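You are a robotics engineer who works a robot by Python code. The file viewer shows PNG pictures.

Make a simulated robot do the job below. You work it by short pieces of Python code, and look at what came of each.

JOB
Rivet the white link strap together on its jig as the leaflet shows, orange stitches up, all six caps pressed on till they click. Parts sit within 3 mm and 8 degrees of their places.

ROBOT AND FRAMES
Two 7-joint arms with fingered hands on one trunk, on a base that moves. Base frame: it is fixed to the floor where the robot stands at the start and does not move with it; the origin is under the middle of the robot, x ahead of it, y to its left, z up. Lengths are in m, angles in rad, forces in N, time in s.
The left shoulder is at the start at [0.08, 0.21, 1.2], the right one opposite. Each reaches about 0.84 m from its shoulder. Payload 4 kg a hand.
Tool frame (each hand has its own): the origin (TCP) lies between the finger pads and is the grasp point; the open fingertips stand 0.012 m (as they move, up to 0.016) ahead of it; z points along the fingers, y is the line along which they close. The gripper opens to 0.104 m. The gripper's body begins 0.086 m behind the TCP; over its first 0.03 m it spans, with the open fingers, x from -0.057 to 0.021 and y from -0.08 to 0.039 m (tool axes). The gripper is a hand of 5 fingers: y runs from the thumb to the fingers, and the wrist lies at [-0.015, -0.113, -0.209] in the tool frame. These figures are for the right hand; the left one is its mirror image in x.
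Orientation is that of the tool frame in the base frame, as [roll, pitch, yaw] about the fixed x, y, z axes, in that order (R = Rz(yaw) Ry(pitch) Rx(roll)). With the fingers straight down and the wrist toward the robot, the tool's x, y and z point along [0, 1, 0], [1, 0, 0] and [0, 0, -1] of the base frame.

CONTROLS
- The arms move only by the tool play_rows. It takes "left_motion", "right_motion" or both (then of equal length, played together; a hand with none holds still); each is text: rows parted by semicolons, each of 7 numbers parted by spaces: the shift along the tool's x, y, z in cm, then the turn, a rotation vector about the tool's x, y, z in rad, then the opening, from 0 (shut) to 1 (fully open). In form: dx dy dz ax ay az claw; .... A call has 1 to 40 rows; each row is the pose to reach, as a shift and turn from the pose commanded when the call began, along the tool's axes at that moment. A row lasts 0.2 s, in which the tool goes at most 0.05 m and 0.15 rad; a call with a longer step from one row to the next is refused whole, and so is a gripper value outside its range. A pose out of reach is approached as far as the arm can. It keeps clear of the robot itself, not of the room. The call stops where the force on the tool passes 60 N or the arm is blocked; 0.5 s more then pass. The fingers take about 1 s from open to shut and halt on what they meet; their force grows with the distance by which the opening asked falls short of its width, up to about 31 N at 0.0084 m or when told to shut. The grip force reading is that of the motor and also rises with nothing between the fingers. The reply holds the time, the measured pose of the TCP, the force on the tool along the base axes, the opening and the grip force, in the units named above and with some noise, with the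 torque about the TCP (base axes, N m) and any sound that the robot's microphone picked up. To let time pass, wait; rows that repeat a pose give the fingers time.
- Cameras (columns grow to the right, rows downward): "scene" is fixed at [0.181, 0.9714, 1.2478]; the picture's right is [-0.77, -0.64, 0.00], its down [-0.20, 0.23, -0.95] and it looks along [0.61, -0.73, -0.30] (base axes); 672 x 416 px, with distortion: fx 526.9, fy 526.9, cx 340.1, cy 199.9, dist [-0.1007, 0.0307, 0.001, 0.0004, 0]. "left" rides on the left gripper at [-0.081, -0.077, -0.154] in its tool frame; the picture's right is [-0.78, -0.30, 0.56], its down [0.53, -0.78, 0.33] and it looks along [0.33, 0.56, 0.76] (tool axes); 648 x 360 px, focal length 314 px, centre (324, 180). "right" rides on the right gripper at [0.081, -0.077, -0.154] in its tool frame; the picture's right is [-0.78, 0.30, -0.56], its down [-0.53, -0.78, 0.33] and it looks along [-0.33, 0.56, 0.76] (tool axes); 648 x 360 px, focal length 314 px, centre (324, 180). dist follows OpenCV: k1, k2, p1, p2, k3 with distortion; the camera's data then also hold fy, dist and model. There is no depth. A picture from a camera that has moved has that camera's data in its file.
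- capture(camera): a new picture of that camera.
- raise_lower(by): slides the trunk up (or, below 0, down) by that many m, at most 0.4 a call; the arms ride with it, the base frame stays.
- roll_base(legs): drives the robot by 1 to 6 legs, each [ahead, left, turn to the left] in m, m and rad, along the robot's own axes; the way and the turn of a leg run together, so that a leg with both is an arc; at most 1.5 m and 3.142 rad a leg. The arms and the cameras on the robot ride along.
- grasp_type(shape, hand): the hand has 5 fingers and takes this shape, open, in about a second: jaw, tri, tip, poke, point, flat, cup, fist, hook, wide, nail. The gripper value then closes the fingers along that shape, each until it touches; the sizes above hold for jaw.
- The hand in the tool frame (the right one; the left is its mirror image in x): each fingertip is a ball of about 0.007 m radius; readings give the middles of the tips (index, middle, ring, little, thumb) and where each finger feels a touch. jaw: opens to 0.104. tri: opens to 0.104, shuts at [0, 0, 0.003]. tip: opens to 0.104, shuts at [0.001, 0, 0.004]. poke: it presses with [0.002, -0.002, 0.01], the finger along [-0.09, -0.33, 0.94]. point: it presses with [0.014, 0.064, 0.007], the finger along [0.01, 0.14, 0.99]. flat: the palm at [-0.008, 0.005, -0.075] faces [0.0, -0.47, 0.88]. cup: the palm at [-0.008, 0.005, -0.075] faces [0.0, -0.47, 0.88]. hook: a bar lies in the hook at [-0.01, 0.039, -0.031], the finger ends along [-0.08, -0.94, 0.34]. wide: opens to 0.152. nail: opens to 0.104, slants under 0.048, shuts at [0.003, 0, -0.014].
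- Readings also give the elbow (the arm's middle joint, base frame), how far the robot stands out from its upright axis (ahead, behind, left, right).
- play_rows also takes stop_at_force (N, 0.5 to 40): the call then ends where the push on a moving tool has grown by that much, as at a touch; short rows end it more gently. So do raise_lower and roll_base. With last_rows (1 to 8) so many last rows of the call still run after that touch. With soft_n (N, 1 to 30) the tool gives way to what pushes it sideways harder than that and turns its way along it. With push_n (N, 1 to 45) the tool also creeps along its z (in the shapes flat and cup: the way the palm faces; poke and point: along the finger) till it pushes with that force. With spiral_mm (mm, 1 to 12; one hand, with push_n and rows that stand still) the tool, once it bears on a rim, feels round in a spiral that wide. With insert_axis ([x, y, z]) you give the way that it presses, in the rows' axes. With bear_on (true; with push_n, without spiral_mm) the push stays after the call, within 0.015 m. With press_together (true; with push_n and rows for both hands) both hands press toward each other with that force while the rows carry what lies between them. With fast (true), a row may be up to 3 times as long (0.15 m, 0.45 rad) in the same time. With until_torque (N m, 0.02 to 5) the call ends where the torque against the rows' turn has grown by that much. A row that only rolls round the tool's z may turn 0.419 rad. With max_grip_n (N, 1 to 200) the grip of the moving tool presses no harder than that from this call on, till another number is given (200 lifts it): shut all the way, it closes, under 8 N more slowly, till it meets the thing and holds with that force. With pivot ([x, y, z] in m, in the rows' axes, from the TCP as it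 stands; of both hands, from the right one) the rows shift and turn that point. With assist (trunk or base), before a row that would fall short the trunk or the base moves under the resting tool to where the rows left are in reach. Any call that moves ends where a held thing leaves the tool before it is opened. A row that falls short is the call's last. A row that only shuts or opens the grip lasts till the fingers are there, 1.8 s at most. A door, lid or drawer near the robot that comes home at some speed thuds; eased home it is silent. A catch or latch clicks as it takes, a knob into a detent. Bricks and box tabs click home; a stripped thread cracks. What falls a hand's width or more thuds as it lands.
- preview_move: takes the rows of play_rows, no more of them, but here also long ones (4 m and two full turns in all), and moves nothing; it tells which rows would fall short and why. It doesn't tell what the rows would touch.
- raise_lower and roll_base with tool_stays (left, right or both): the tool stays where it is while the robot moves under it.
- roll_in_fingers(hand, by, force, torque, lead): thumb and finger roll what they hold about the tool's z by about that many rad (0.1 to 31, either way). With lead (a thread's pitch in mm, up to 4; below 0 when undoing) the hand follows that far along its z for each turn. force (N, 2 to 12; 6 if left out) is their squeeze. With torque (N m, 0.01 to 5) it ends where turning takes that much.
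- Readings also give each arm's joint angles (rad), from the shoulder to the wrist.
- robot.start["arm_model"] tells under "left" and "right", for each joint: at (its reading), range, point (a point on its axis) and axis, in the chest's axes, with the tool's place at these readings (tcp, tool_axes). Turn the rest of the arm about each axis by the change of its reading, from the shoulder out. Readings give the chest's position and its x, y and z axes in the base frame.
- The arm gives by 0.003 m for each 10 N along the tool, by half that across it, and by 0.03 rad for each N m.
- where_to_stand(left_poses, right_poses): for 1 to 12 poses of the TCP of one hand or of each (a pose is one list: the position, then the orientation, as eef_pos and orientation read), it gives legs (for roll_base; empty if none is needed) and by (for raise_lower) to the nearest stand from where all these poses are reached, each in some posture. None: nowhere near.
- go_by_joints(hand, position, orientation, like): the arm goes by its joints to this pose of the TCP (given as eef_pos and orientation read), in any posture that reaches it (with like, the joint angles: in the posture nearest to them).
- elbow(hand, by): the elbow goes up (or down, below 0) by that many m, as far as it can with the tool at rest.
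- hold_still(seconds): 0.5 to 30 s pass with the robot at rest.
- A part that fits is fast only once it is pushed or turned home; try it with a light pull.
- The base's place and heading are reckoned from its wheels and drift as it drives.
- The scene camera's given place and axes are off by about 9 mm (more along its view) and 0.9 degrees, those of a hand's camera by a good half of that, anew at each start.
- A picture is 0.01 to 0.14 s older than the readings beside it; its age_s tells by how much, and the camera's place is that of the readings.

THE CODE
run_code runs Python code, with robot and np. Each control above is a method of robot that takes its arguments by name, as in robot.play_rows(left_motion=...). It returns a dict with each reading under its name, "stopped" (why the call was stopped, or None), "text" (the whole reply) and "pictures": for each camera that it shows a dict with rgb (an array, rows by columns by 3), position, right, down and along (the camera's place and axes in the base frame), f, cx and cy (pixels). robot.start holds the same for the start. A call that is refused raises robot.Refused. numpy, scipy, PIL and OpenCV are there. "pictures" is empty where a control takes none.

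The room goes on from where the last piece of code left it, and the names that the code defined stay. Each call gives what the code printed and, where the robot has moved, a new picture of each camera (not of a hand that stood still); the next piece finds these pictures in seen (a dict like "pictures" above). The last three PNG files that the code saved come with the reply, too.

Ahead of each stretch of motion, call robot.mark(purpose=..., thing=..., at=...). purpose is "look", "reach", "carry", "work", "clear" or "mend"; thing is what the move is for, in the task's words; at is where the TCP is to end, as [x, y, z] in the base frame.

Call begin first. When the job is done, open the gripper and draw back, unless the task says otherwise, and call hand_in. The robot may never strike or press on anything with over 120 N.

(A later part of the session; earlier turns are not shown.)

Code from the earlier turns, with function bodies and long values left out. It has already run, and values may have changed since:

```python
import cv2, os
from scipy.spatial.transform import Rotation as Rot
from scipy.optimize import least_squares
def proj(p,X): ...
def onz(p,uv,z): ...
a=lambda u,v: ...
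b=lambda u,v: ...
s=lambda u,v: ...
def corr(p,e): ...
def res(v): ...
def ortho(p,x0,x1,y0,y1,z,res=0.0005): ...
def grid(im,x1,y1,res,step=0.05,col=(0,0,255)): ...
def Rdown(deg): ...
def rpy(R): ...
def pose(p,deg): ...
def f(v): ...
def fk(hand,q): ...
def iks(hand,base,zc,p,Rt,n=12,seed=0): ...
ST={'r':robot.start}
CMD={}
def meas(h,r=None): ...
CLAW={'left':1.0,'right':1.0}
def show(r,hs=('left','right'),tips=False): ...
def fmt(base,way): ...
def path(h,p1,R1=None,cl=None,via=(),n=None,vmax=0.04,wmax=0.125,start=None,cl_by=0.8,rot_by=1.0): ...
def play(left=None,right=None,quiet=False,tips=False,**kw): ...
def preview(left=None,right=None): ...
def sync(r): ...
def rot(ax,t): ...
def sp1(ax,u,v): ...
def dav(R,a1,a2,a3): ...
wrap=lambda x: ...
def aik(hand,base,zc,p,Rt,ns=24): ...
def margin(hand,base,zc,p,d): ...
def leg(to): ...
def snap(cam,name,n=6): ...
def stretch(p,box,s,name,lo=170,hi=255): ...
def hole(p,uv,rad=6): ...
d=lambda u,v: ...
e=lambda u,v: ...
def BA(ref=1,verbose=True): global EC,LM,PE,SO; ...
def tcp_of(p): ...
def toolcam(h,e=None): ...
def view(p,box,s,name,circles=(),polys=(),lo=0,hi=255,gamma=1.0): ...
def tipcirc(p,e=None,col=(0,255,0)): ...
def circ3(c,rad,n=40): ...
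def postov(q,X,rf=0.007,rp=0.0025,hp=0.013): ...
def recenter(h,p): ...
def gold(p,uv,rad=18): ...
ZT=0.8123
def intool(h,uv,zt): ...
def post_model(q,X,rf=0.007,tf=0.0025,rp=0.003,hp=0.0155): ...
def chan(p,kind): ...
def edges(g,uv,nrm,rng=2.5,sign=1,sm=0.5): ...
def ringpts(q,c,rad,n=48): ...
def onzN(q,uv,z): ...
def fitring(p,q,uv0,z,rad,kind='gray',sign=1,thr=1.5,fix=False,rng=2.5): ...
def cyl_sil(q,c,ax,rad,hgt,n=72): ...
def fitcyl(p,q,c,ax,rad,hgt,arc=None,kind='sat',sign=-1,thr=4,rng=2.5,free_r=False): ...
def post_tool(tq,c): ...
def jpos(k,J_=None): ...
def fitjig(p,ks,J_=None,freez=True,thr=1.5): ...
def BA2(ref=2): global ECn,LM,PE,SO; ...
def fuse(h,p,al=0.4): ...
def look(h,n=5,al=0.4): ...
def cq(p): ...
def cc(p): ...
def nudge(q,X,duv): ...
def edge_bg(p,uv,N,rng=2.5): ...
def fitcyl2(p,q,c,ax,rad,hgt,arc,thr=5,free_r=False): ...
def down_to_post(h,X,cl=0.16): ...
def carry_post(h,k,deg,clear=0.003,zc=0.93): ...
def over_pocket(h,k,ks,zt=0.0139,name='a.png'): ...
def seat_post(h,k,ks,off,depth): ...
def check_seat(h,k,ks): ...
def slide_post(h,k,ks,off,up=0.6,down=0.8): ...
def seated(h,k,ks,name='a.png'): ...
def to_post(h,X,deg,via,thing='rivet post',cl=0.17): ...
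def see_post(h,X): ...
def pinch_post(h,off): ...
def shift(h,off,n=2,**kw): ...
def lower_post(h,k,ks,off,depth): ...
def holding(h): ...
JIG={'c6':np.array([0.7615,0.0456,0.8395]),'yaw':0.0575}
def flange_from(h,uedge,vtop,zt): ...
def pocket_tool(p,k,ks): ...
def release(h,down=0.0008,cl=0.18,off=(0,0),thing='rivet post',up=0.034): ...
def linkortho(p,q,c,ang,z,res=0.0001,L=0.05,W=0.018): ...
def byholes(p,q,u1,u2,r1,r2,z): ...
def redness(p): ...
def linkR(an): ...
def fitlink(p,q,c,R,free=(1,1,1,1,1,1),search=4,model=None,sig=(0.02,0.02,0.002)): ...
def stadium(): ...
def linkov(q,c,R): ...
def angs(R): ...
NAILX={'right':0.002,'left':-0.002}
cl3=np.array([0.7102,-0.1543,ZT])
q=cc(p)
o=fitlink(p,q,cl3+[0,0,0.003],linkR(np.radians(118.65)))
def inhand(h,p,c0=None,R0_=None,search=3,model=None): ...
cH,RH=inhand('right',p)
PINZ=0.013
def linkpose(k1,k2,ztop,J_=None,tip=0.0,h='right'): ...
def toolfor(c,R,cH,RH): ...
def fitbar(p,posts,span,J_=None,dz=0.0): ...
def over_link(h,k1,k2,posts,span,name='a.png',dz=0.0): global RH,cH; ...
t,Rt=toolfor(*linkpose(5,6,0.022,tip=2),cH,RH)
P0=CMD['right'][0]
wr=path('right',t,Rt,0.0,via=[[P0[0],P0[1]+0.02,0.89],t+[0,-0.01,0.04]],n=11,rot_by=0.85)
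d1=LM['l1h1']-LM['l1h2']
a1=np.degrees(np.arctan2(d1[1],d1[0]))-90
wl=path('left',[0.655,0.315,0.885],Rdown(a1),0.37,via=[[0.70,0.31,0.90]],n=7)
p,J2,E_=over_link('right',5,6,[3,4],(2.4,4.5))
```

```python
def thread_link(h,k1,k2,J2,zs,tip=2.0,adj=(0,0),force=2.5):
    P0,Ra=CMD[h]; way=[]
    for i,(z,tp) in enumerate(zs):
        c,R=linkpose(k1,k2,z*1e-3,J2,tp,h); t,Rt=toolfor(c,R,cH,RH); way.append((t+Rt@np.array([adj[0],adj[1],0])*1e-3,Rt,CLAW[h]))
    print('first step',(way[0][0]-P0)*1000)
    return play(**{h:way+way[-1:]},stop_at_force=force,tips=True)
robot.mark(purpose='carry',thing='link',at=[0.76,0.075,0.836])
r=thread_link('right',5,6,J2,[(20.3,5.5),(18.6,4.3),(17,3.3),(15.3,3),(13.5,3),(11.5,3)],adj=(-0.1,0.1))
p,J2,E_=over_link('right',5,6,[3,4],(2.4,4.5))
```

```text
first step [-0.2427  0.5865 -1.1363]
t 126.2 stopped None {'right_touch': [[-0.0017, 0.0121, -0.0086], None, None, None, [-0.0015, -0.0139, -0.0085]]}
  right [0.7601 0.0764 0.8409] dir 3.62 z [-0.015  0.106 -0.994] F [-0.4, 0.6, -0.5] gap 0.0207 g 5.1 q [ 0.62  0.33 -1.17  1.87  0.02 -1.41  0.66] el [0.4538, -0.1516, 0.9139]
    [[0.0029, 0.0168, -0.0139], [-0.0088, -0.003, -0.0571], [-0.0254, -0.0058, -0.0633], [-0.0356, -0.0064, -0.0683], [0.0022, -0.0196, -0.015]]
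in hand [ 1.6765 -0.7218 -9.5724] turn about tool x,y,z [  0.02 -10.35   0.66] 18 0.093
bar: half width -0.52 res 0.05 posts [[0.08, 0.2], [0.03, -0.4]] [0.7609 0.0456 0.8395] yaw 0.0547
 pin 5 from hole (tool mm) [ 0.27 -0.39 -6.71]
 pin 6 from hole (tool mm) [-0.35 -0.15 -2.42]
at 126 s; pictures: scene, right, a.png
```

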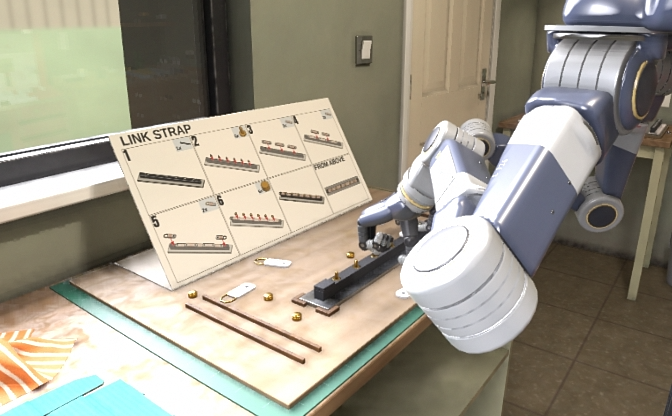

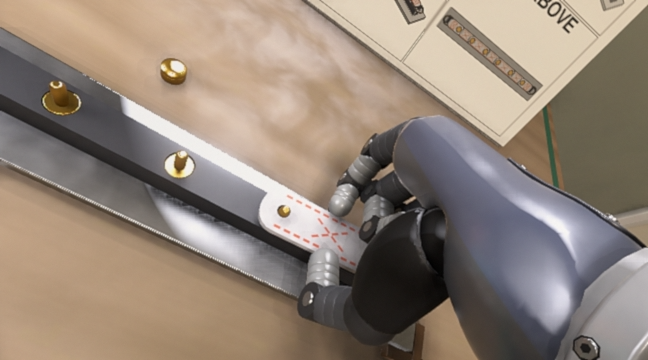

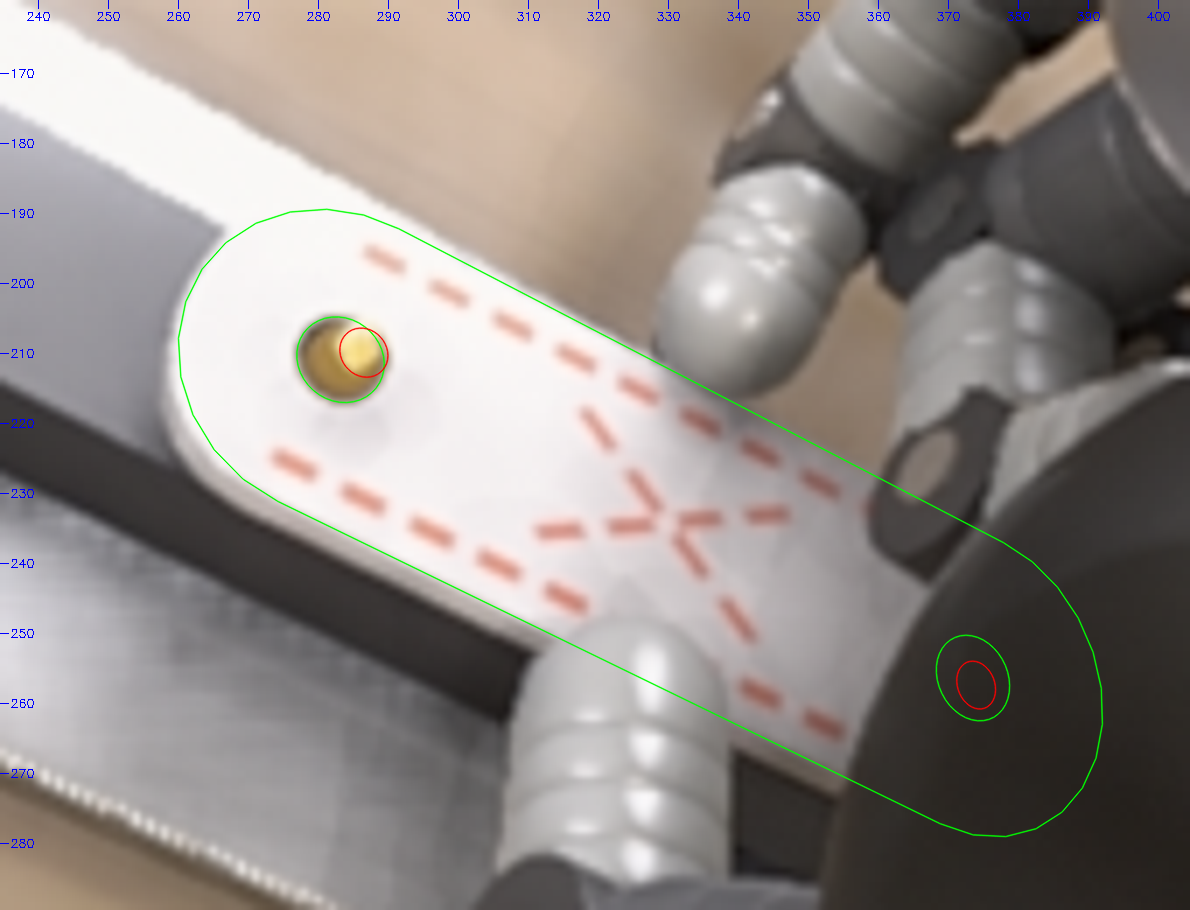

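```python
r=thread_link('right',5,6,J2,[(9.7,4),(8,4),(6.3,4),(5,4),(3.8,4)])
p,J2,E_=over_link('right',5,6,[3,4],(2.4,4.5))
```

```text
first step [-0.1443 -0.7336 -1.7527]
t 128.1 stopped stopped in row 6 (right hand): the force on the tool changed by as much as was asked; the commanded pose now lies on the row's line, as far along as the tool got {'right_touch': [[-0.0011, 0.0121, -0.0079], None, None, None, [-0.0004, -0.0135, -0.0077]]}
  right [0.7612 0.0764 0.834 ] dir 3.59 z [-0.011  0.111 -0.994] F [-0.5, -0.1, 2.4] gap 0.0208 g 5.3 q [ 0.64  0.3  -1.18  1.86  0.   -1.38  0.64] el [0.4493, -0.1498, 0.9083]
    [[0.0029, 0.0168, -0.0139], [-0.0088, -0.003, -0.0571], [-0.0254, -0.0058, -0.0633], [-0.0356, -0.0064, -0.0683], [0.0022, -0.0196, -0.015]]
in hand [ 1.3334 -0.2771 -9.3211] turn about tool x,y,z [ 0.03 -7.13  0.61] 19 0.097
bar: half width -0.58 res 0.05 posts [[0.74, 0.17], [1.05, 0.21]] [0.7618 0.0465 0.8395] yaw 0.0553
 pin 5 from hole (tool mm) [  1.36  -1.05 -12.38]
 pin 6 from hole (tool mm) [  1.27  -0.85 -11.64]
at 128 s; pictures: scene, right, a.png
```

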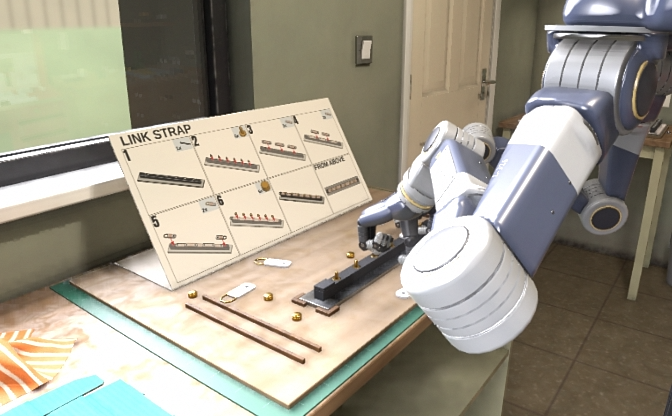

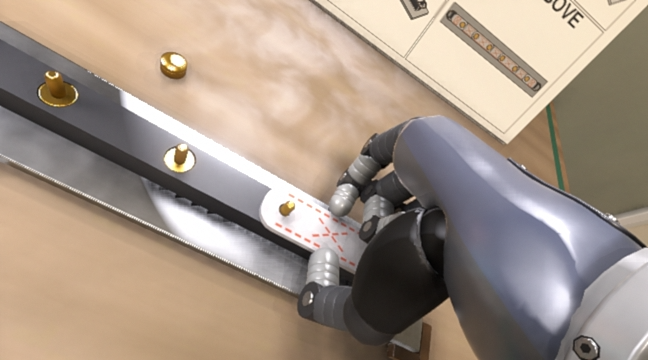

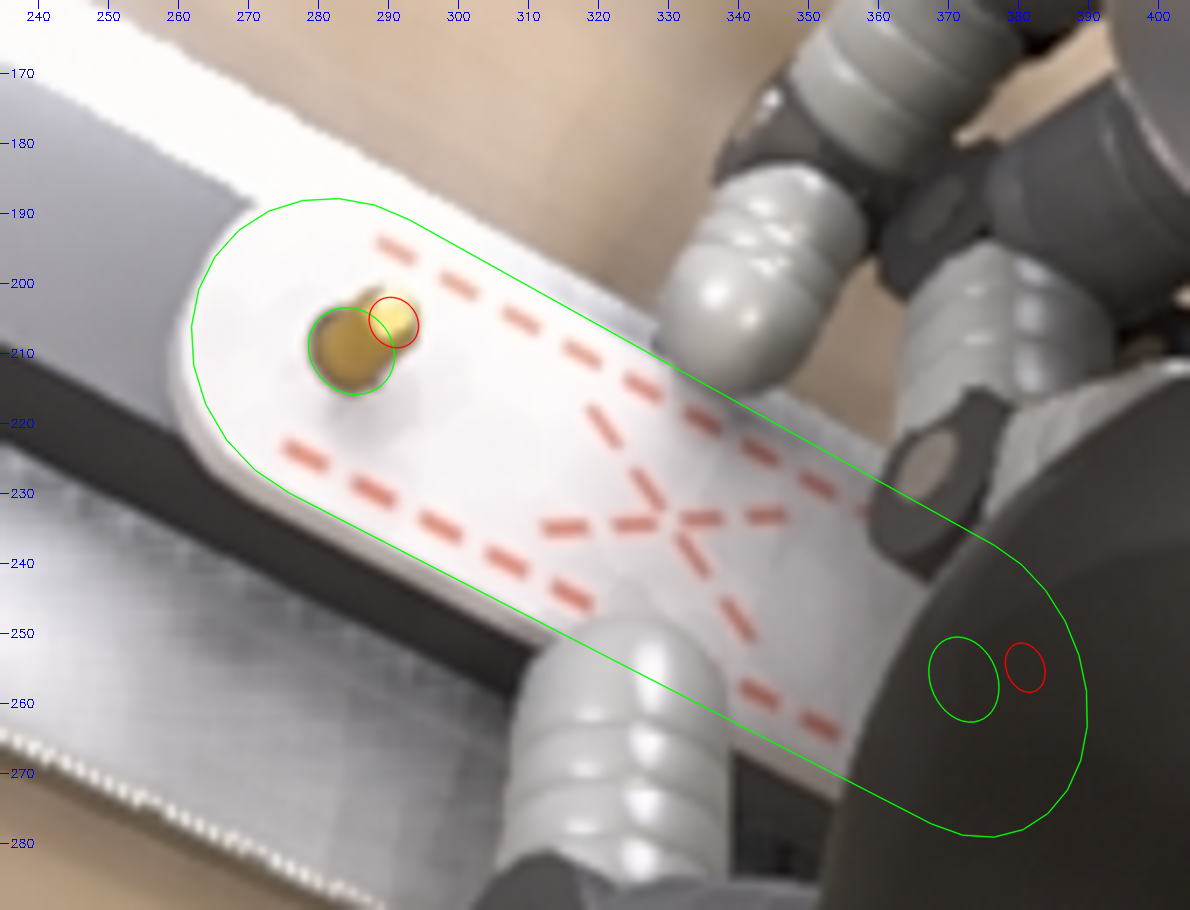

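```python
def let_go(h,thing='link',cl=0.37,up=0.04,extra=None):
    P0,Ra=CMD[h]; Rt=Rdown(np.degrees(np.arctan2(Ra[1,1],Ra[0,1])))
    robot.mark(purpose='clear',thing=thing,at=[float(v) for v in P0+[0,0,up]])
    mid=lambda s_:Ra@Rot.from_rotvec(Rot.from_matrix(Ra.T@Rt).as_rotvec()*s_).as_matrix()
    w=[(P0,Ra,cl),(P0+[0,0,0.003],Ra,cl),(P0+[0,0,0.013],mid(0.2),cl),(P0+[0,0,0.028],mid(0.6),cl),(P0+[0,0,up],Rt,cl)]
    return play(**{h:w})
def laid(h,k1,k2,ztop,posts,span,name='a.png'):
    p=look(h); q=cc(p); J2=fitbar(p,posts,span); c,R=linkpose(k1,k2,ztop,J2); o=fitlink(p,q,c,R,search=2); print('link off its place (mm)',((o[0]-c)*1000).round(1),angs(o[1]),o[2:]); uv=proj(q,c)[0]
    view(p,(uv[0]-85,uv[1]-60,uv[0]+85,uv[1]+60),7,name,polys=[(proj(q,circ3(jpos(k,J2)+[0,0,PINZ],0.002)),(255,0,0)) for k in range(1,7)],gamma=0.8); return p,J2
let_go('right')
p,J2=laid('right',5,6,0.003,[3,4],(2.4,4.5))
```

```text
t 130.4 stopped None {}
  right [0.7589 0.075  0.8753] dir 3.33 z [-0.001 -0.    -1.   ] F [0.1, 0.8, -0.1] gap 0.0378 g 0.0 q [ 0.47  0.46 -1.13  1.91  0.   -1.6   0.73] el [0.496, -0.1543, 0.9249]
bar: half width -0.58 res 0.06 posts [[0.59, 0.17], [0.99, -0.34]] [0.7614 0.0464 0.8395] yaw 0.0565
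link off its place (mm) [0.6 0.1 0.7] yaw 93.10 pitch -0.31 roll 0.45 (26, 0.03376482248194179)
at 130 s; pictures: scene, right, a.png
```

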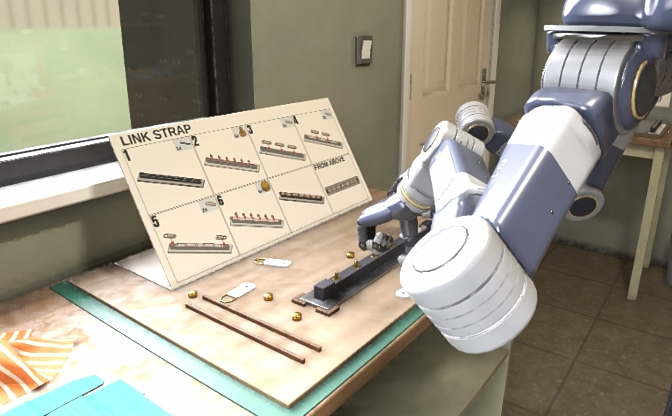

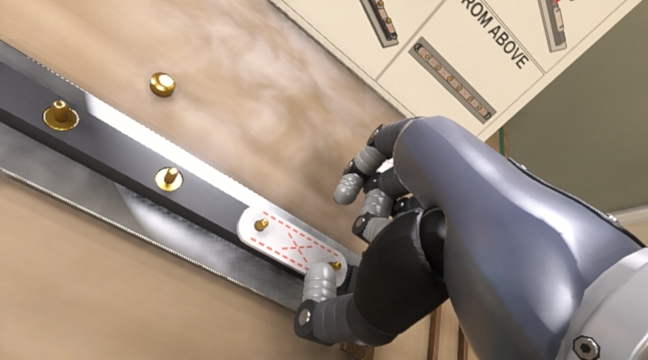

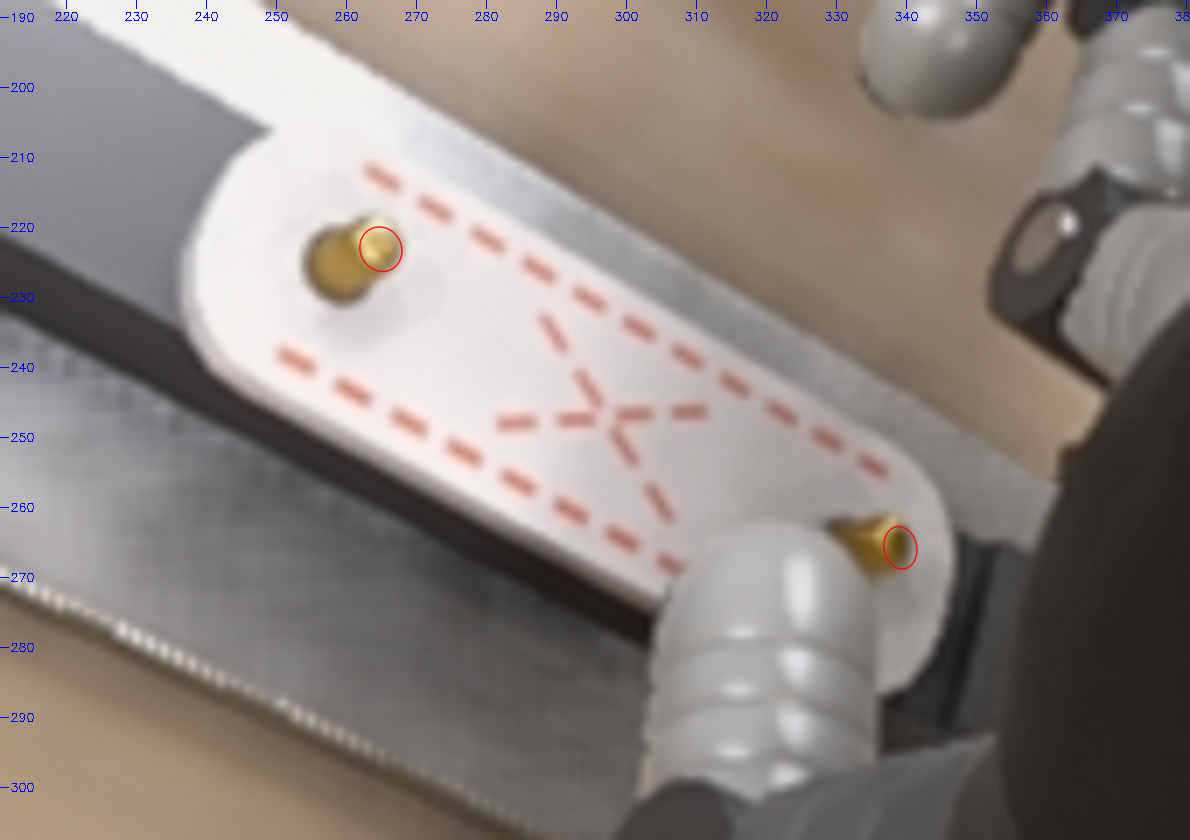

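```python
NAILX={'right':0.0,'left':0.0}
JIG={'c6':np.array([0.7613,0.046,0.8395]),'yaw':0.055}
cl2=np.array([0.917,-0.0012,ZT]); cl1=np.array([0.6472,0.2462,ZT])
robot.mark(purpose='reach',thing='link (front, left hand) and link (back right, right hand)',at=[0.647,0.246,0.807])
hl=cl1+[0,0,0.03]; hr=cl2+[0,0,0.035]
wl=path('left',hl,Rdown(-3),0.37,via=[hl+[0,0.005,0.035]],n=9); wr=path('right',hr,Rdown(53.6),0.37,via=[[0.85,0.03,0.90],hr+[0,0,0.03]],n=9)
print(preview(left=wl,right=wr)[:60])
r=play(left=wl,right=wr)
def see_link(h,c,yaw,name,model=None,R=None):
    p=look(h); q=cc(p); o=fitlink(p,q,np.array([c[0],c[1],ZT+0.0035]),linkR(np.radians(yaw)) if R is None else R,model=model); print(h,o[0],angs(o[1]),o[2:]); uv=proj(q,o[0])[0]
    view(p,(uv[0]-80,uv[1]-60,uv[0]+80,uv[1]+60),6,name,polys=linkov(q,o[0],o[1]),gamma=0.8); return p,o[0],o[1]
pl,c1,R1_=see_link('left',cl1,87,'a.png'); pr,c2,R2_=see_link('right',cl2,143.6,'b.png')
```

```text
every row is in reach
left fingertips at the last pose, as n
t 132.7 stopped None {}
  left [0.6488 0.2476 0.8417] dir -2.85 z [ 0.006  0.001 -1.   ] F [-0.5, -0.8, 0.3] gap 0.04 g 0.0 q [ 1.14  0.8  -2.1   2.21  0.09 -1.41  1.12] el [0.4248, 0.5435, 0.9996]
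  right [ 0.9183 -0.0019  0.8457] dir 53.70 z [ 0.005  0.006 -1.   ] F [-0.4, -1.2, 0.2] gap 0.0378 g 0.0 q [ 0.53  0.89 -0.92  1.09  1.06 -1.17 -0.68] el [0.5847, -0.2053, 1.0047]
left [0.6474 0.2456 0.8153] yaw 86.82 pitch 0.29 roll 0.28 (26, 0.037562853556451614)
right [ 0.9152 -0.0019  0.8163] yaw 143.38 pitch -0.14 roll 0.72 (27, 0.031644125870485595)
at 133 s; pictures: scene, right, left, a.png, b.png
```

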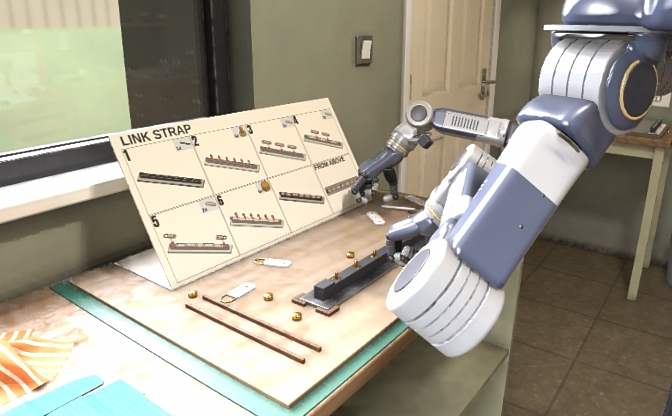

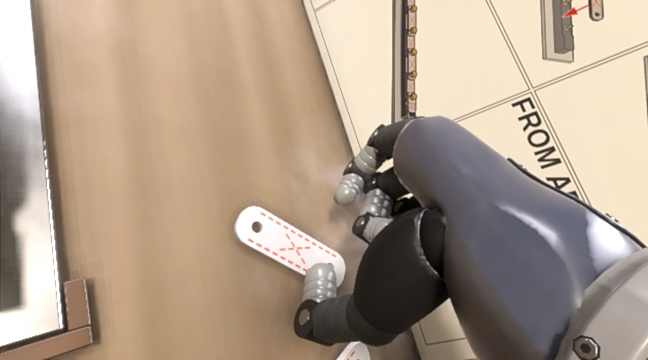

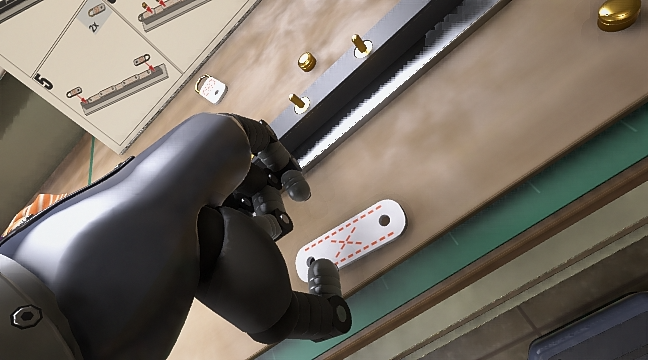

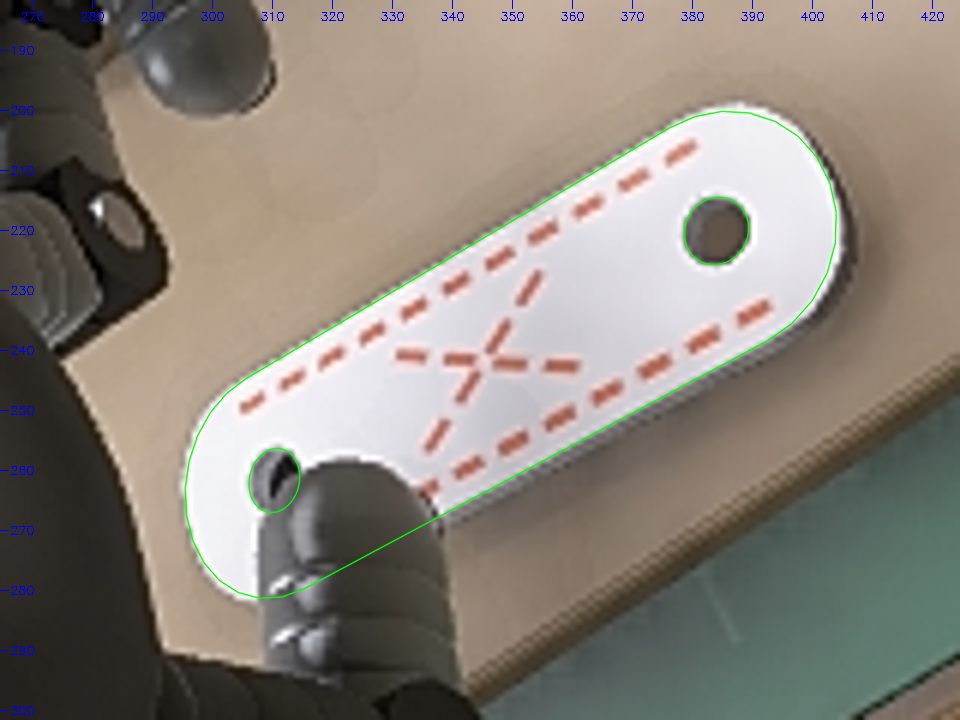

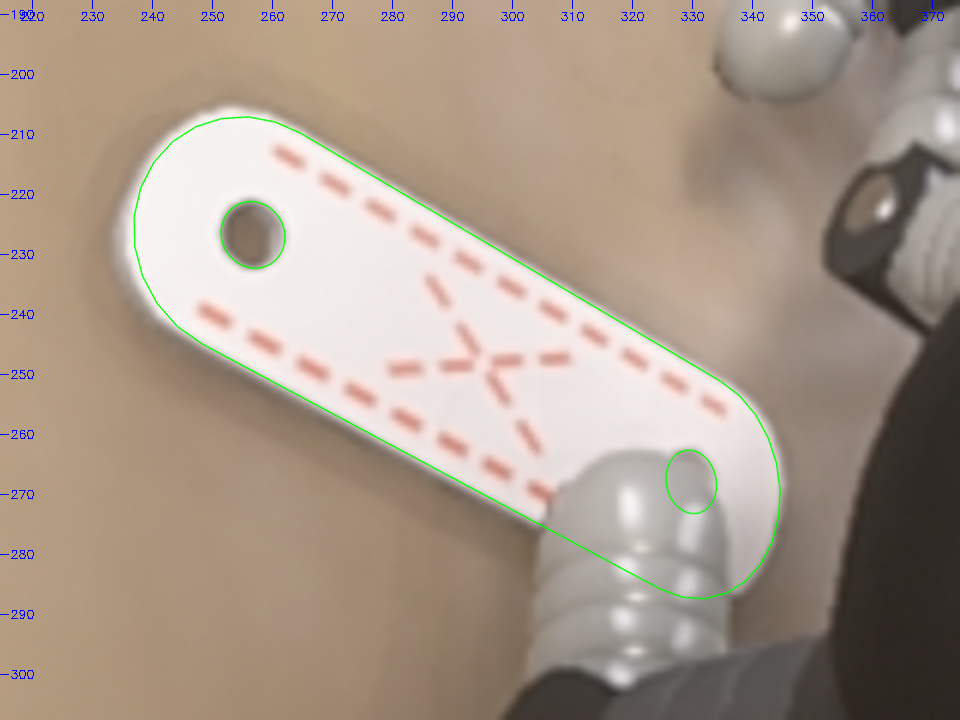

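```python
def nails_down(h,c,deg,cl=0.37,zs=None,xoff=0.0):
    Rt=Rdown(deg); zs=ZT if zs is None else zs; t=np.array([c[0],c[1],zs-0.0072+0.003])-Rt@np.array([NAILX[h]+xoff,-0.0007,0]); P0=CMD[h][0]
    play(**{h:path(h,t,Rt,cl,via=[[t[0],t[1],P0[2]-0.012]],n=4)},quiet=True)
    P0,Rt=CMD[h]; r=play(**{h:[(P0-[0,0,0.001*min(k,1)],Rt,cl) for k in range(1,6)]},push_n=3)
    return r
def nails_shut_lift(h,thing='link',at=None,lift=(0.004,0.012,0.02,0.028)):
    P0,Rt=CMD[h]; r=play(**{h:[(P0,Rt,0.0),(P0,Rt,0.0)]},push_n=3,max_grip_n=5,tips=True)
    if not holding(h) or r[h+'_finger_gap']<0.01: print('NOT HELD'); return False
    robot.mark(purpose='carry',thing=thing,at=[float(v) for v in at]); P0,Rt=CMD[h]
    play(**{h:[(P0+[0,0,z],Rt,0.0) for z in lift]},tips=True); return holding(h)
r=nails_down('left',c1,-3.18)
p=look('left'); cH,RH=inhand('left',p,np.array([0,-0.0007,-0.0102]))
if r['left_wrist_force'][2]>1.5 and abs(cH[0])<0.002 and abs(cH[1])<0.004:
    nails_shut_lift('left',at=[0.746,0.315,0.834]); p=look('left'); cH,RH=inhand('left',p,cH)
view(p,(228,150,398,330),6,'a.png',polys=linkov(toolcam('left'),cH,RH),gamma=0.7)
```

```text
t 135.3 stopped None {'left_touch': [[-0.0051, 0.0236, -0.0067], None, None, None, None]}
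  left [0.6471 0.2458 0.804 ] dir -2.91 z [ 0.008 -0.    -1.   ] F [1.5, 0.5, 3.6] gap 0.0404 g 0.1 q [ 1.18  0.79 -2.22  2.12  0.   -1.29  1.18] el [0.4179, 0.5439, 0.9967]
in hand [ -0.3723   0.3782 -10.2644] turn about tool x,y,z [0.37 0.34 0.35] 20 0.086
t 136.4 stopped None {'left_touch': [[-0.0032, 0.0117, -0.0083], None, None, None, [-0.0011, -0.0158, -0.0093]]}
  left [0.6468 0.2456 0.8043] dir -2.91 z [ 0.006 -0.    -1.   ] F [-0.7, 0.2, 4.6] gap 0.0218 g 5.0 q [ 1.18  0.79 -2.22  2.12  0.   -1.29  1.18] el [0.4179, 0.5439, 0.9967]
    [[-0.003, 0.0172, -0.014], [0.0087, -0.0042, -0.047], [0.0248, -0.0068, -0.0562], [0.0353, -0.0082, -0.0619], [-0.0017, -0.0208, -0.0151]]
t 137.7 stopped None {'left_touch': [[0.0023, 0.0123, -0.0083], None, None, None, [0.0009, -0.0146, -0.0075]]}
  left [0.6465 0.2457 0.8328] dir -2.91 z [ 0.004 -0.001 -1.   ] F [0.6, 0.4, -0.6] gap 0.0199 g 5.3 q [ 1.15  0.79 -2.13  2.19  0.07 -1.38  1.13] el [0.4252, 0.5423, 0.9958]
    [[-0.003, 0.0172, -0.014], [0.0092, -0.0025, -0.0575], [0.0256, -0.005, -0.0641], [0.0372, -0.0062, -0.0685], [-0.0022, -0.0193, -0.0144]]
in hand [-0.4253 -0.5877 -7.2012] turn about tool x,y,z [-1.34  6.97 -0.53] 8 0.095
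at 138 s; pictures: scene, left, a.png
```

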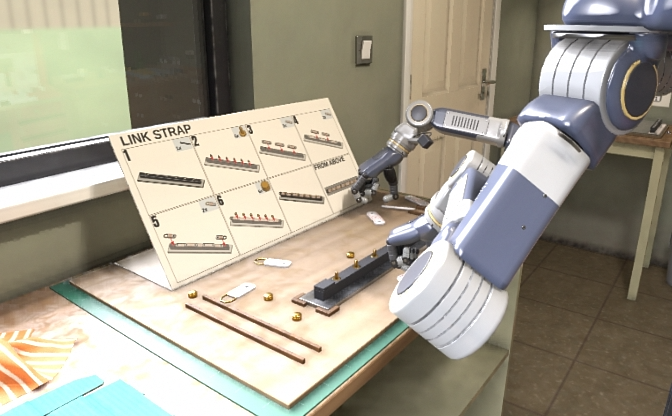

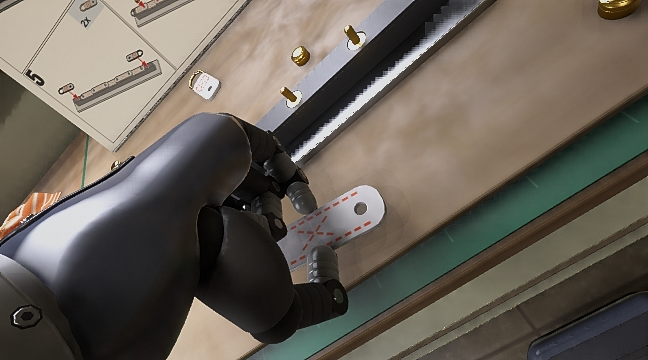

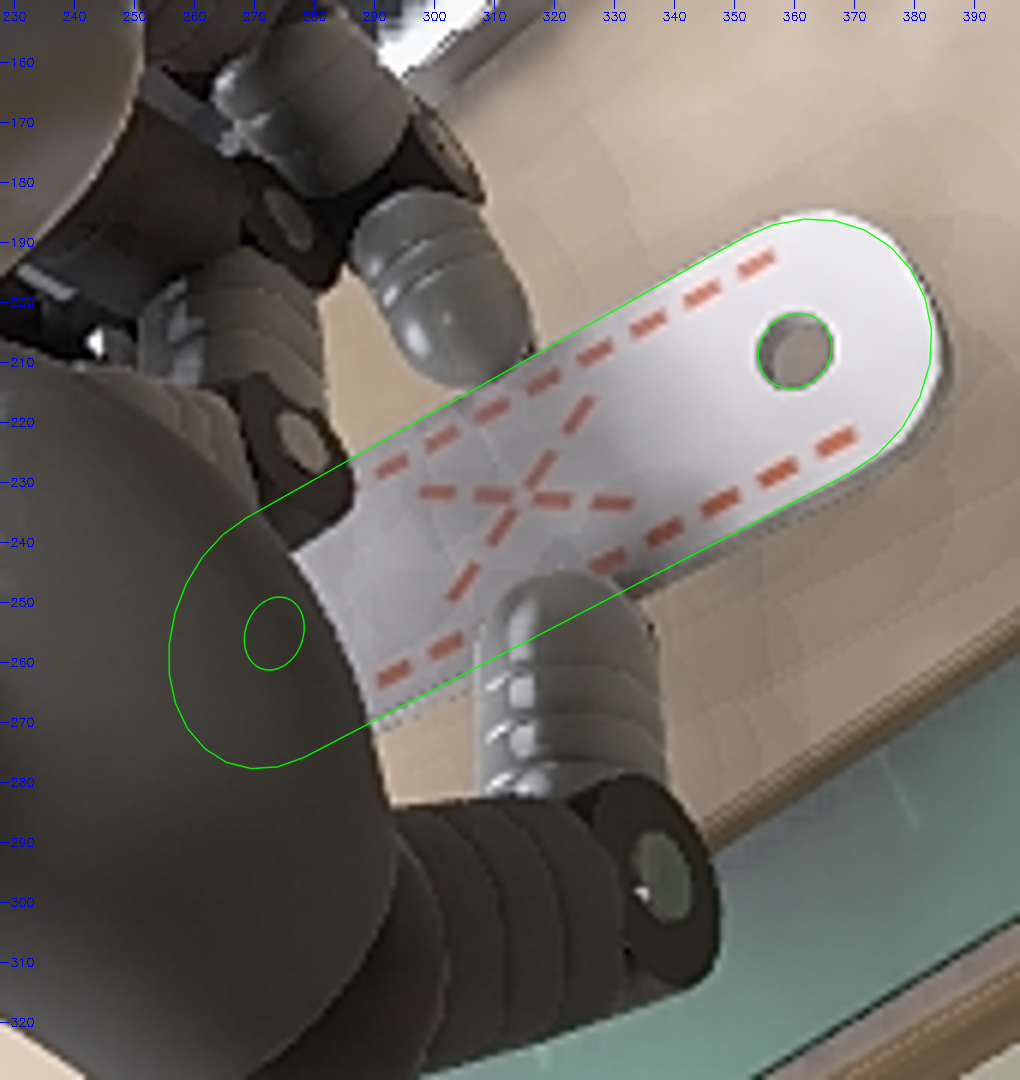

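```python
def redness(p):
    im=np.asarray(p['rgb'],np.float32); g=(im[...,0]-0.5*(im[...,1]+im[...,2])); k=np.ones((7,7),np.uint8)
    closed=np.stack([cv2.morphologyEx(np.ascontiguousarray(im[...,i]),cv2.MORPH_CLOSE,k) for i in range(3)],-1)
    white=(closed[...,2]>0.84*closed[...,0])&(closed[...,2]>70); sc=220/np.maximum(closed[...,1],60)
    return np.clip(closed[...,1]-im[...,1],0,None)*sc*white*np.clip((g*sc-6)/12,0,1)
cH,RH=inhand('left',p,cH,RH)
def carry_link(h,k1,k2,via,creep=2.0,ztop=0.0225,n=None,tip=3,other=None):
    sg=-1 if h=='right' else 1; RH2=rot(np.array([0,1.,0]),np.radians(sg*creep))@RH
    t,Rt=toolfor(*linkpose(k1,k2,ztop,tip=tip,h=h),cH,RH2)
    w=path(h,t,Rt,0.0,via=via+[t+[0,0,0.04]],rot_by=0.85,n=n); kw={h:w+w[-1:]}
    if other: kw.update(other)
    return play(**kw)
P0=CMD['left'][0]
carry_link('left',1,2,[[P0[0],P0[1],0.885]],n=8)
p,J2,E_=over_link('left',1,2,[3,4],(2.5,4.5))
```

```text
in hand [-0.6771 -0.9822 -8.1174] turn about tool x,y,z [-1.5   7.69 -0.64] 23 0.067
t 139.9 stopped None {'left_touch': [[0.0017, 0.0118, -0.0078], None, None, None, [0.0005, -0.0138, -0.0071]]}
  left [0.7479 0.3147 0.8526] dir 2.52 z [-0.022 -0.118 -0.993] F [-0.3, 1.0, -0.1] gap 0.0199 g 5.0 q [ 1.15  0.88 -1.7   1.94  0.51 -1.19  0.86] el [0.4256, 0.5549, 1.006]
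in hand [-0.6701 -0.9008 -7.8421] turn about tool x,y,z [-1.61 10.21 -0.69] 23 0.071
bar: half width -0.50 res 0.04 posts [[-0.53, 0.15], [-0.62, -0.06]] [0.76   0.0453 0.8395] yaw 0.0567
 pin 1 from hole (tool mm) [ 0.58 -2.26  7.56]
 pin 2 from hole (tool mm) [ 0.04 -2.35  3.87]
at 140 s; pictures: scene, left, a.png
```

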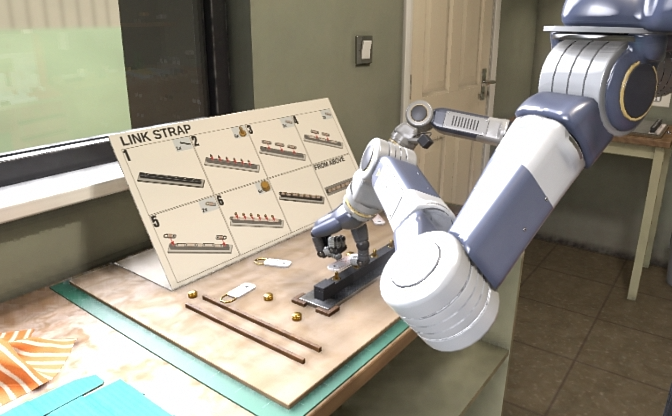

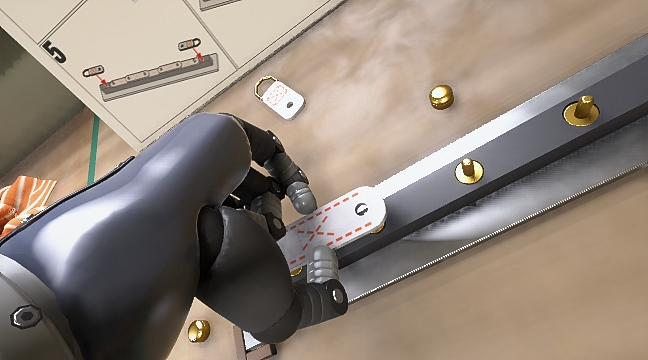

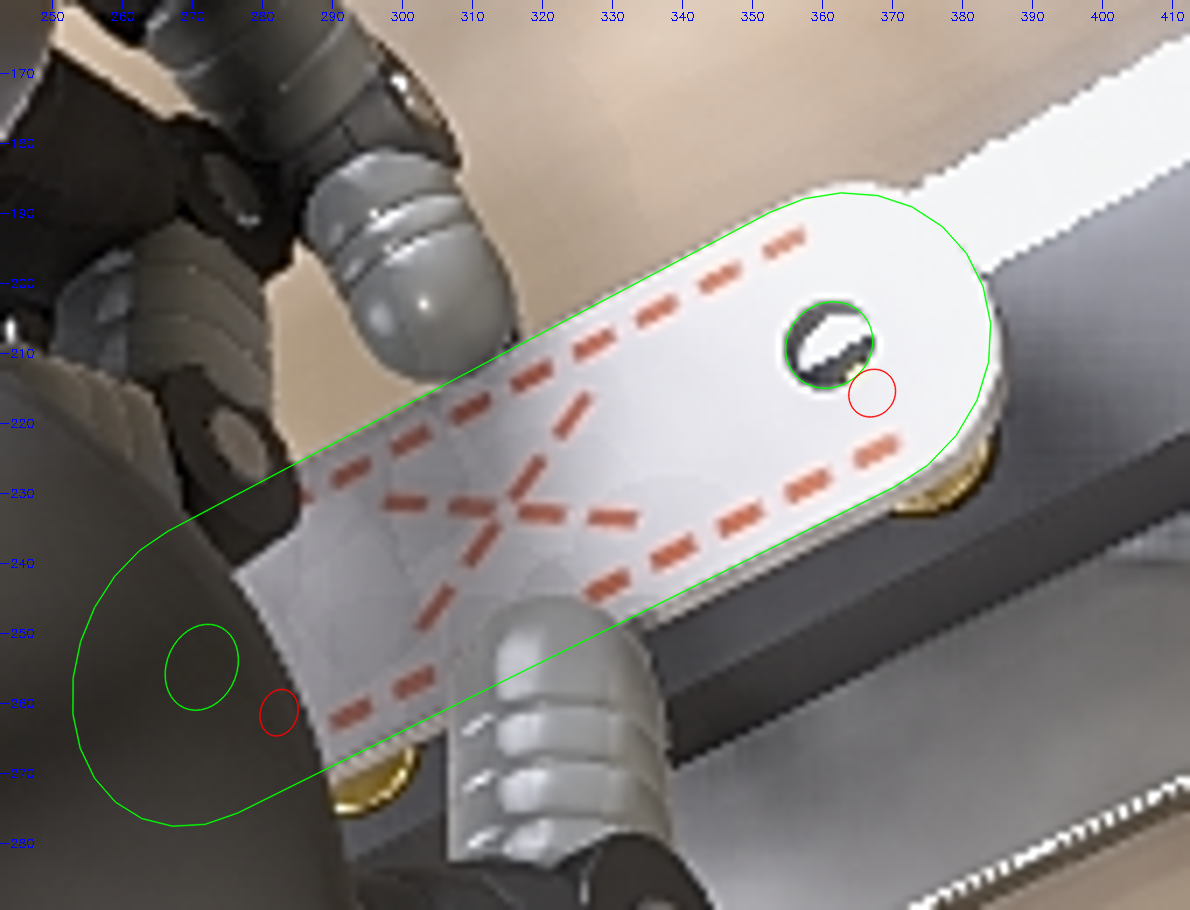

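```python
r=thread_link('left',1,2,J2,[(21,3),(19.3,3)])
p,J2,E_=over_link('left',1,2,[3,4],(2.5,4.5))
```

```text
first step [-2.4488 -0.3525 -0.6439]
t 141.0 stopped None {'left_touch': [[0.0019, 0.0118, -0.0084], None, None, None, [0.0011, -0.0142, -0.0066]]}
  left [0.7461 0.3158 0.8526] dir 2.56 z [-0.023 -0.127 -0.992] F [0.1, 0.8, -0.7] gap 0.0199 g 4.9 q [ 1.18  0.88 -1.71  1.95  0.52 -1.18  0.85] el [0.4194, 0.5529, 1.007]
    [[-0.003, 0.0172, -0.014], [0.0092, -0.0025, -0.0575], [0.0256, -0.005, -0.0641], [0.0372, -0.0062, -0.0685], [-0.0022, -0.0193, -0.0144]]
in hand [-0.6699 -0.9022 -7.8461] turn about tool x,y,z [-1.58 10.19 -0.65] 23 0.051
bar: half width -0.56 res 0.04 posts [[-1.27, 0.14], [-1.03, -0.35]] [0.7603 0.0448 0.8395] yaw 0.0554
 pin 1 from hole (tool mm) [-0.21  0.64  5.12]
 pin 2 from hole (tool mm) [-0.68  0.48  2.04]
at 141 s; pictures: scene, left, a.png
```

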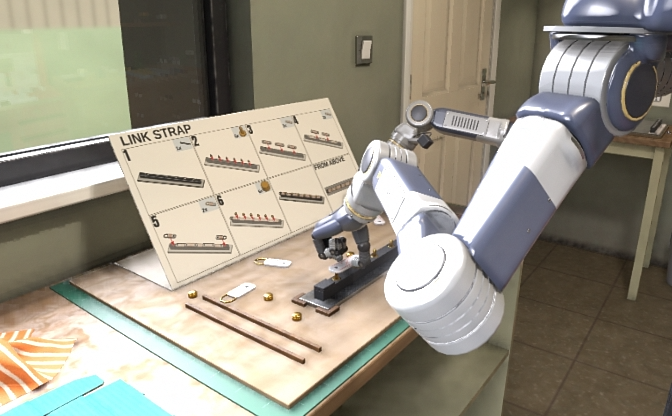

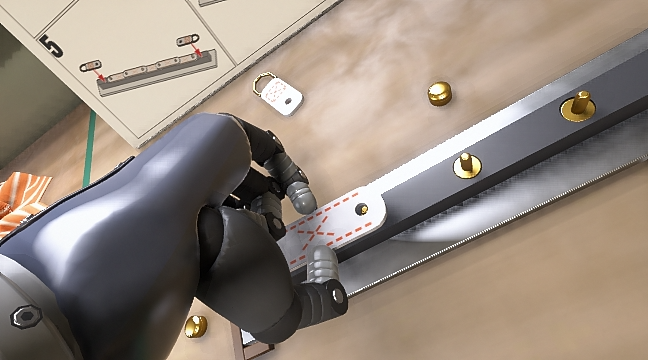

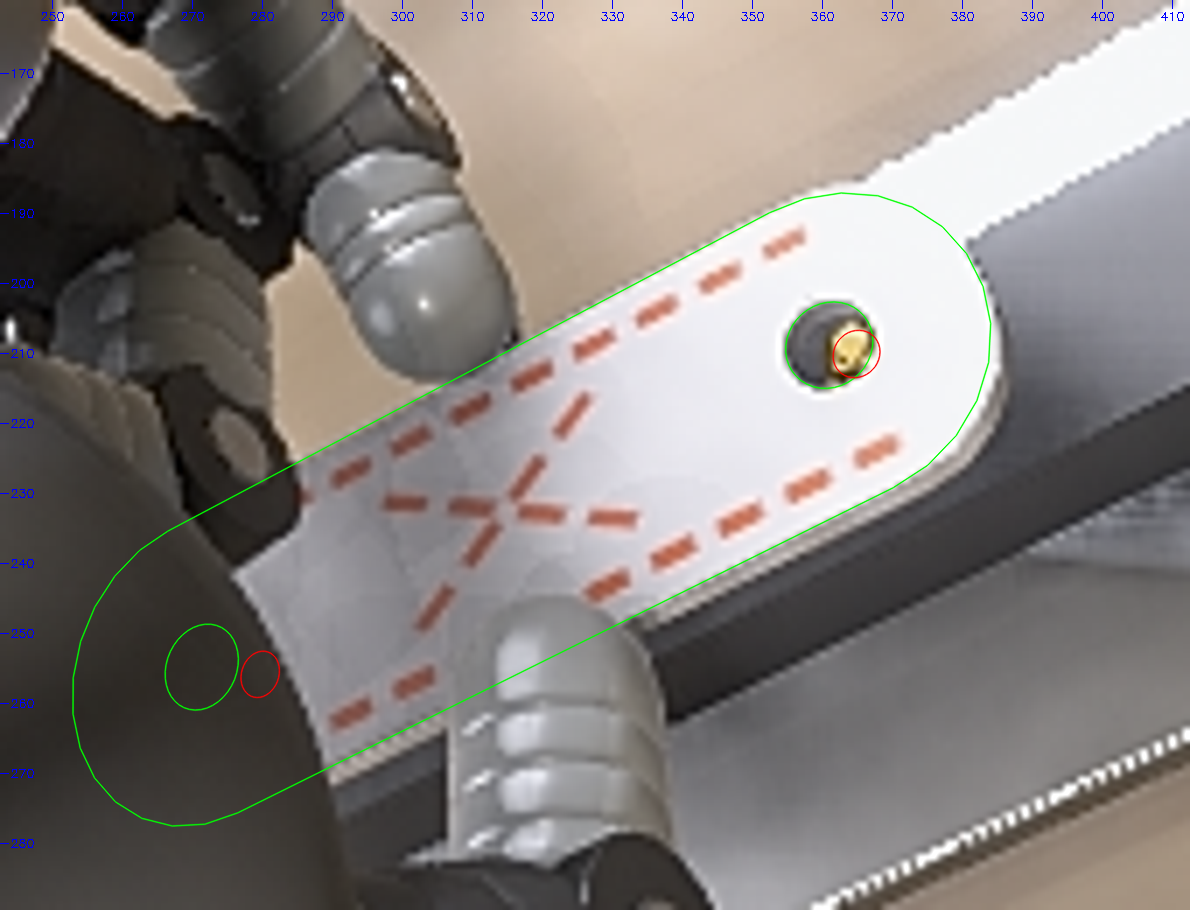

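```python
r=thread_link('left',1,2,J2,[(18.4,3),(17,3),(15.3,3),(13.5,3),(11.3,3)],adj=(0.2,0.1))
p,J2,E_=over_link('left',1,2,[3,4],(2.5,4.5))
if abs(E_[0,2]-E_[1,2])<0.0045 and not r['stopped']:
    r=thread_link('left',1,2,J2,[(9.3,3),(7.3,3),(5.5,3),(4.2,3),(3.4,3)])
    p,J2,E_=over_link('left',1,2,[3,4],(2.5,4.5),'b.png')
```

```text
first step [ 0.5875 -0.5069 -1.1335]
t 142.5 stopped None {'left_touch': [[0.0014, 0.0127, -0.0073], None, None, None, [0.0031, -0.0129, -0.0082]]}
  left [0.7459 0.3157 0.8409] dir 2.56 z [-0.023 -0.127 -0.992] F [0.8, 0.2, -0.1] gap 0.0208 g 4.7 q [ 1.18  0.86 -1.73  1.93  0.5  -1.16  0.84] el [0.4173, 0.5529, 1.0053]
    [[-0.0014, 0.0165, -0.0136], [0.0092, -0.0025, -0.0575], [0.0256, -0.005, -0.0641], [0.0372, -0.0062, -0.0685], [-0.0004, -0.0191, -0.015]]
in hand [ 0.0134 -0.0535 -8.109 ] turn about tool x,y,z [ 1.13 12.77  2.23] 23 0.054
bar: half width -0.51 res 0.04 posts [[-0.66, 0.13], [-0.5, -0.1]] [0.7607 0.0454 0.8395] yaw 0.0551
 pin 1 from hole (tool mm) [-1.03 -2.18 -2.25]
 pin 2 from hole (tool mm) [-2.08  0.97 -7.96]
at 143 s; pictures: scene, left, a.png
```

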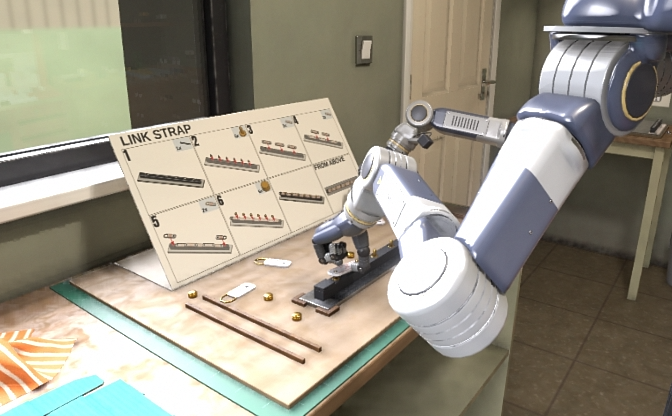

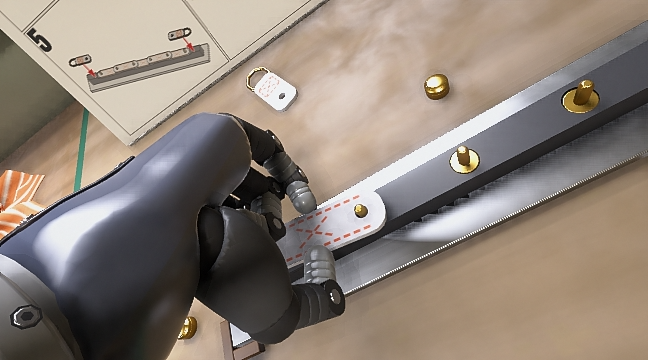

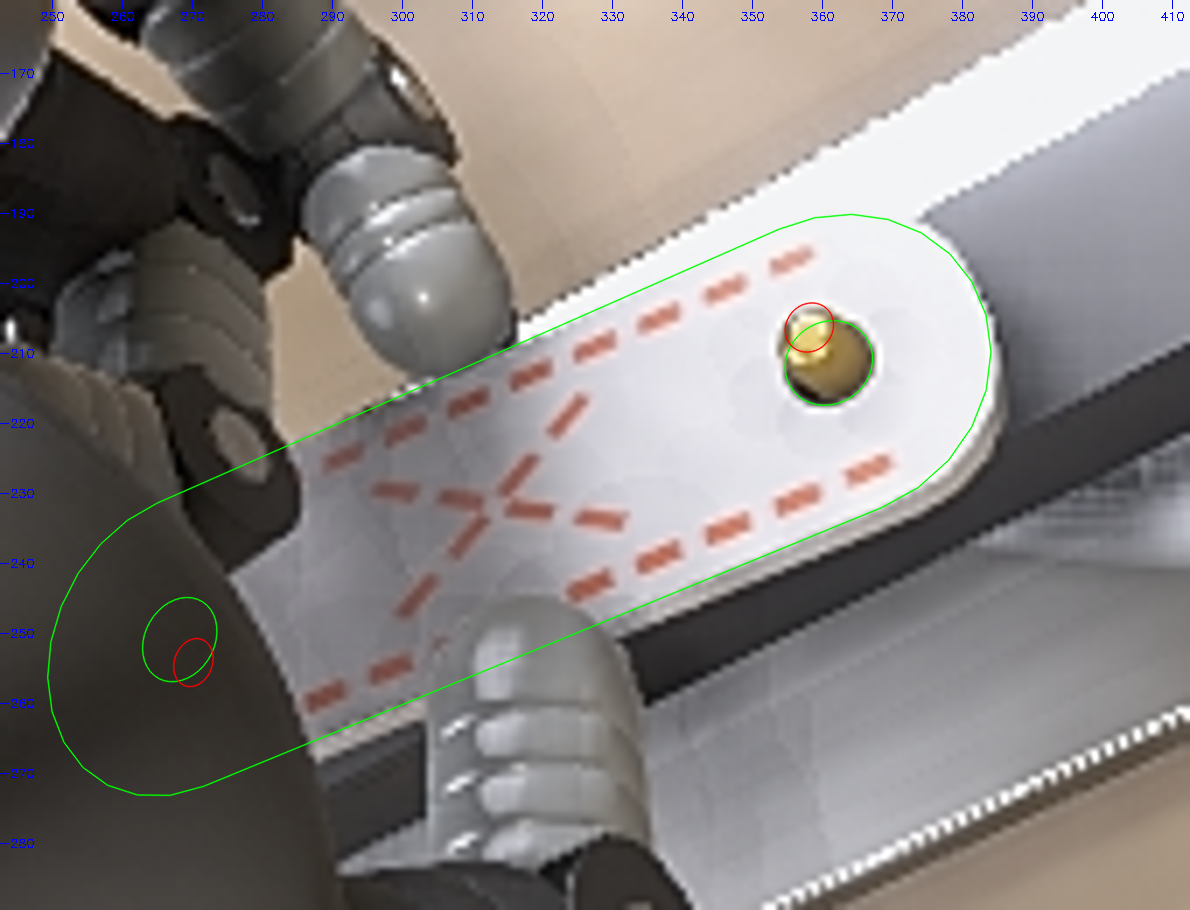

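```python
S4=snap('scene','S4',8); view(S4,(310,245,370,295),18,'a.png',gamma=0.7)
view(p,(345,195,380,225),25,'b.png',gamma=0.8)
q=cc(p); P0,Rt=CMD['left']; hw=P0+Rt@(cH+RH@np.array([-0.03,0,0]))
for z in (0.8515,0.8525,0.8535): print(z,Rt.T@(onz(q,(357.3,207.3),z)-hw)*1000, (onz(q,(357.3,207.3),z)-hw)*1000)
```

```text
0.8515 [-0.4434  1.1159 -4.1521] [1.2263 0.1361 4.1424]
0.8525 [-0.7808  0.6172 -5.1038] [ 0.7648 -0.0991  5.1424]
0.8535 [-1.1182  0.1185 -6.0555] [ 0.3034 -0.3343  6.1424]
at 143 s; pictures: a.png, b.png
```

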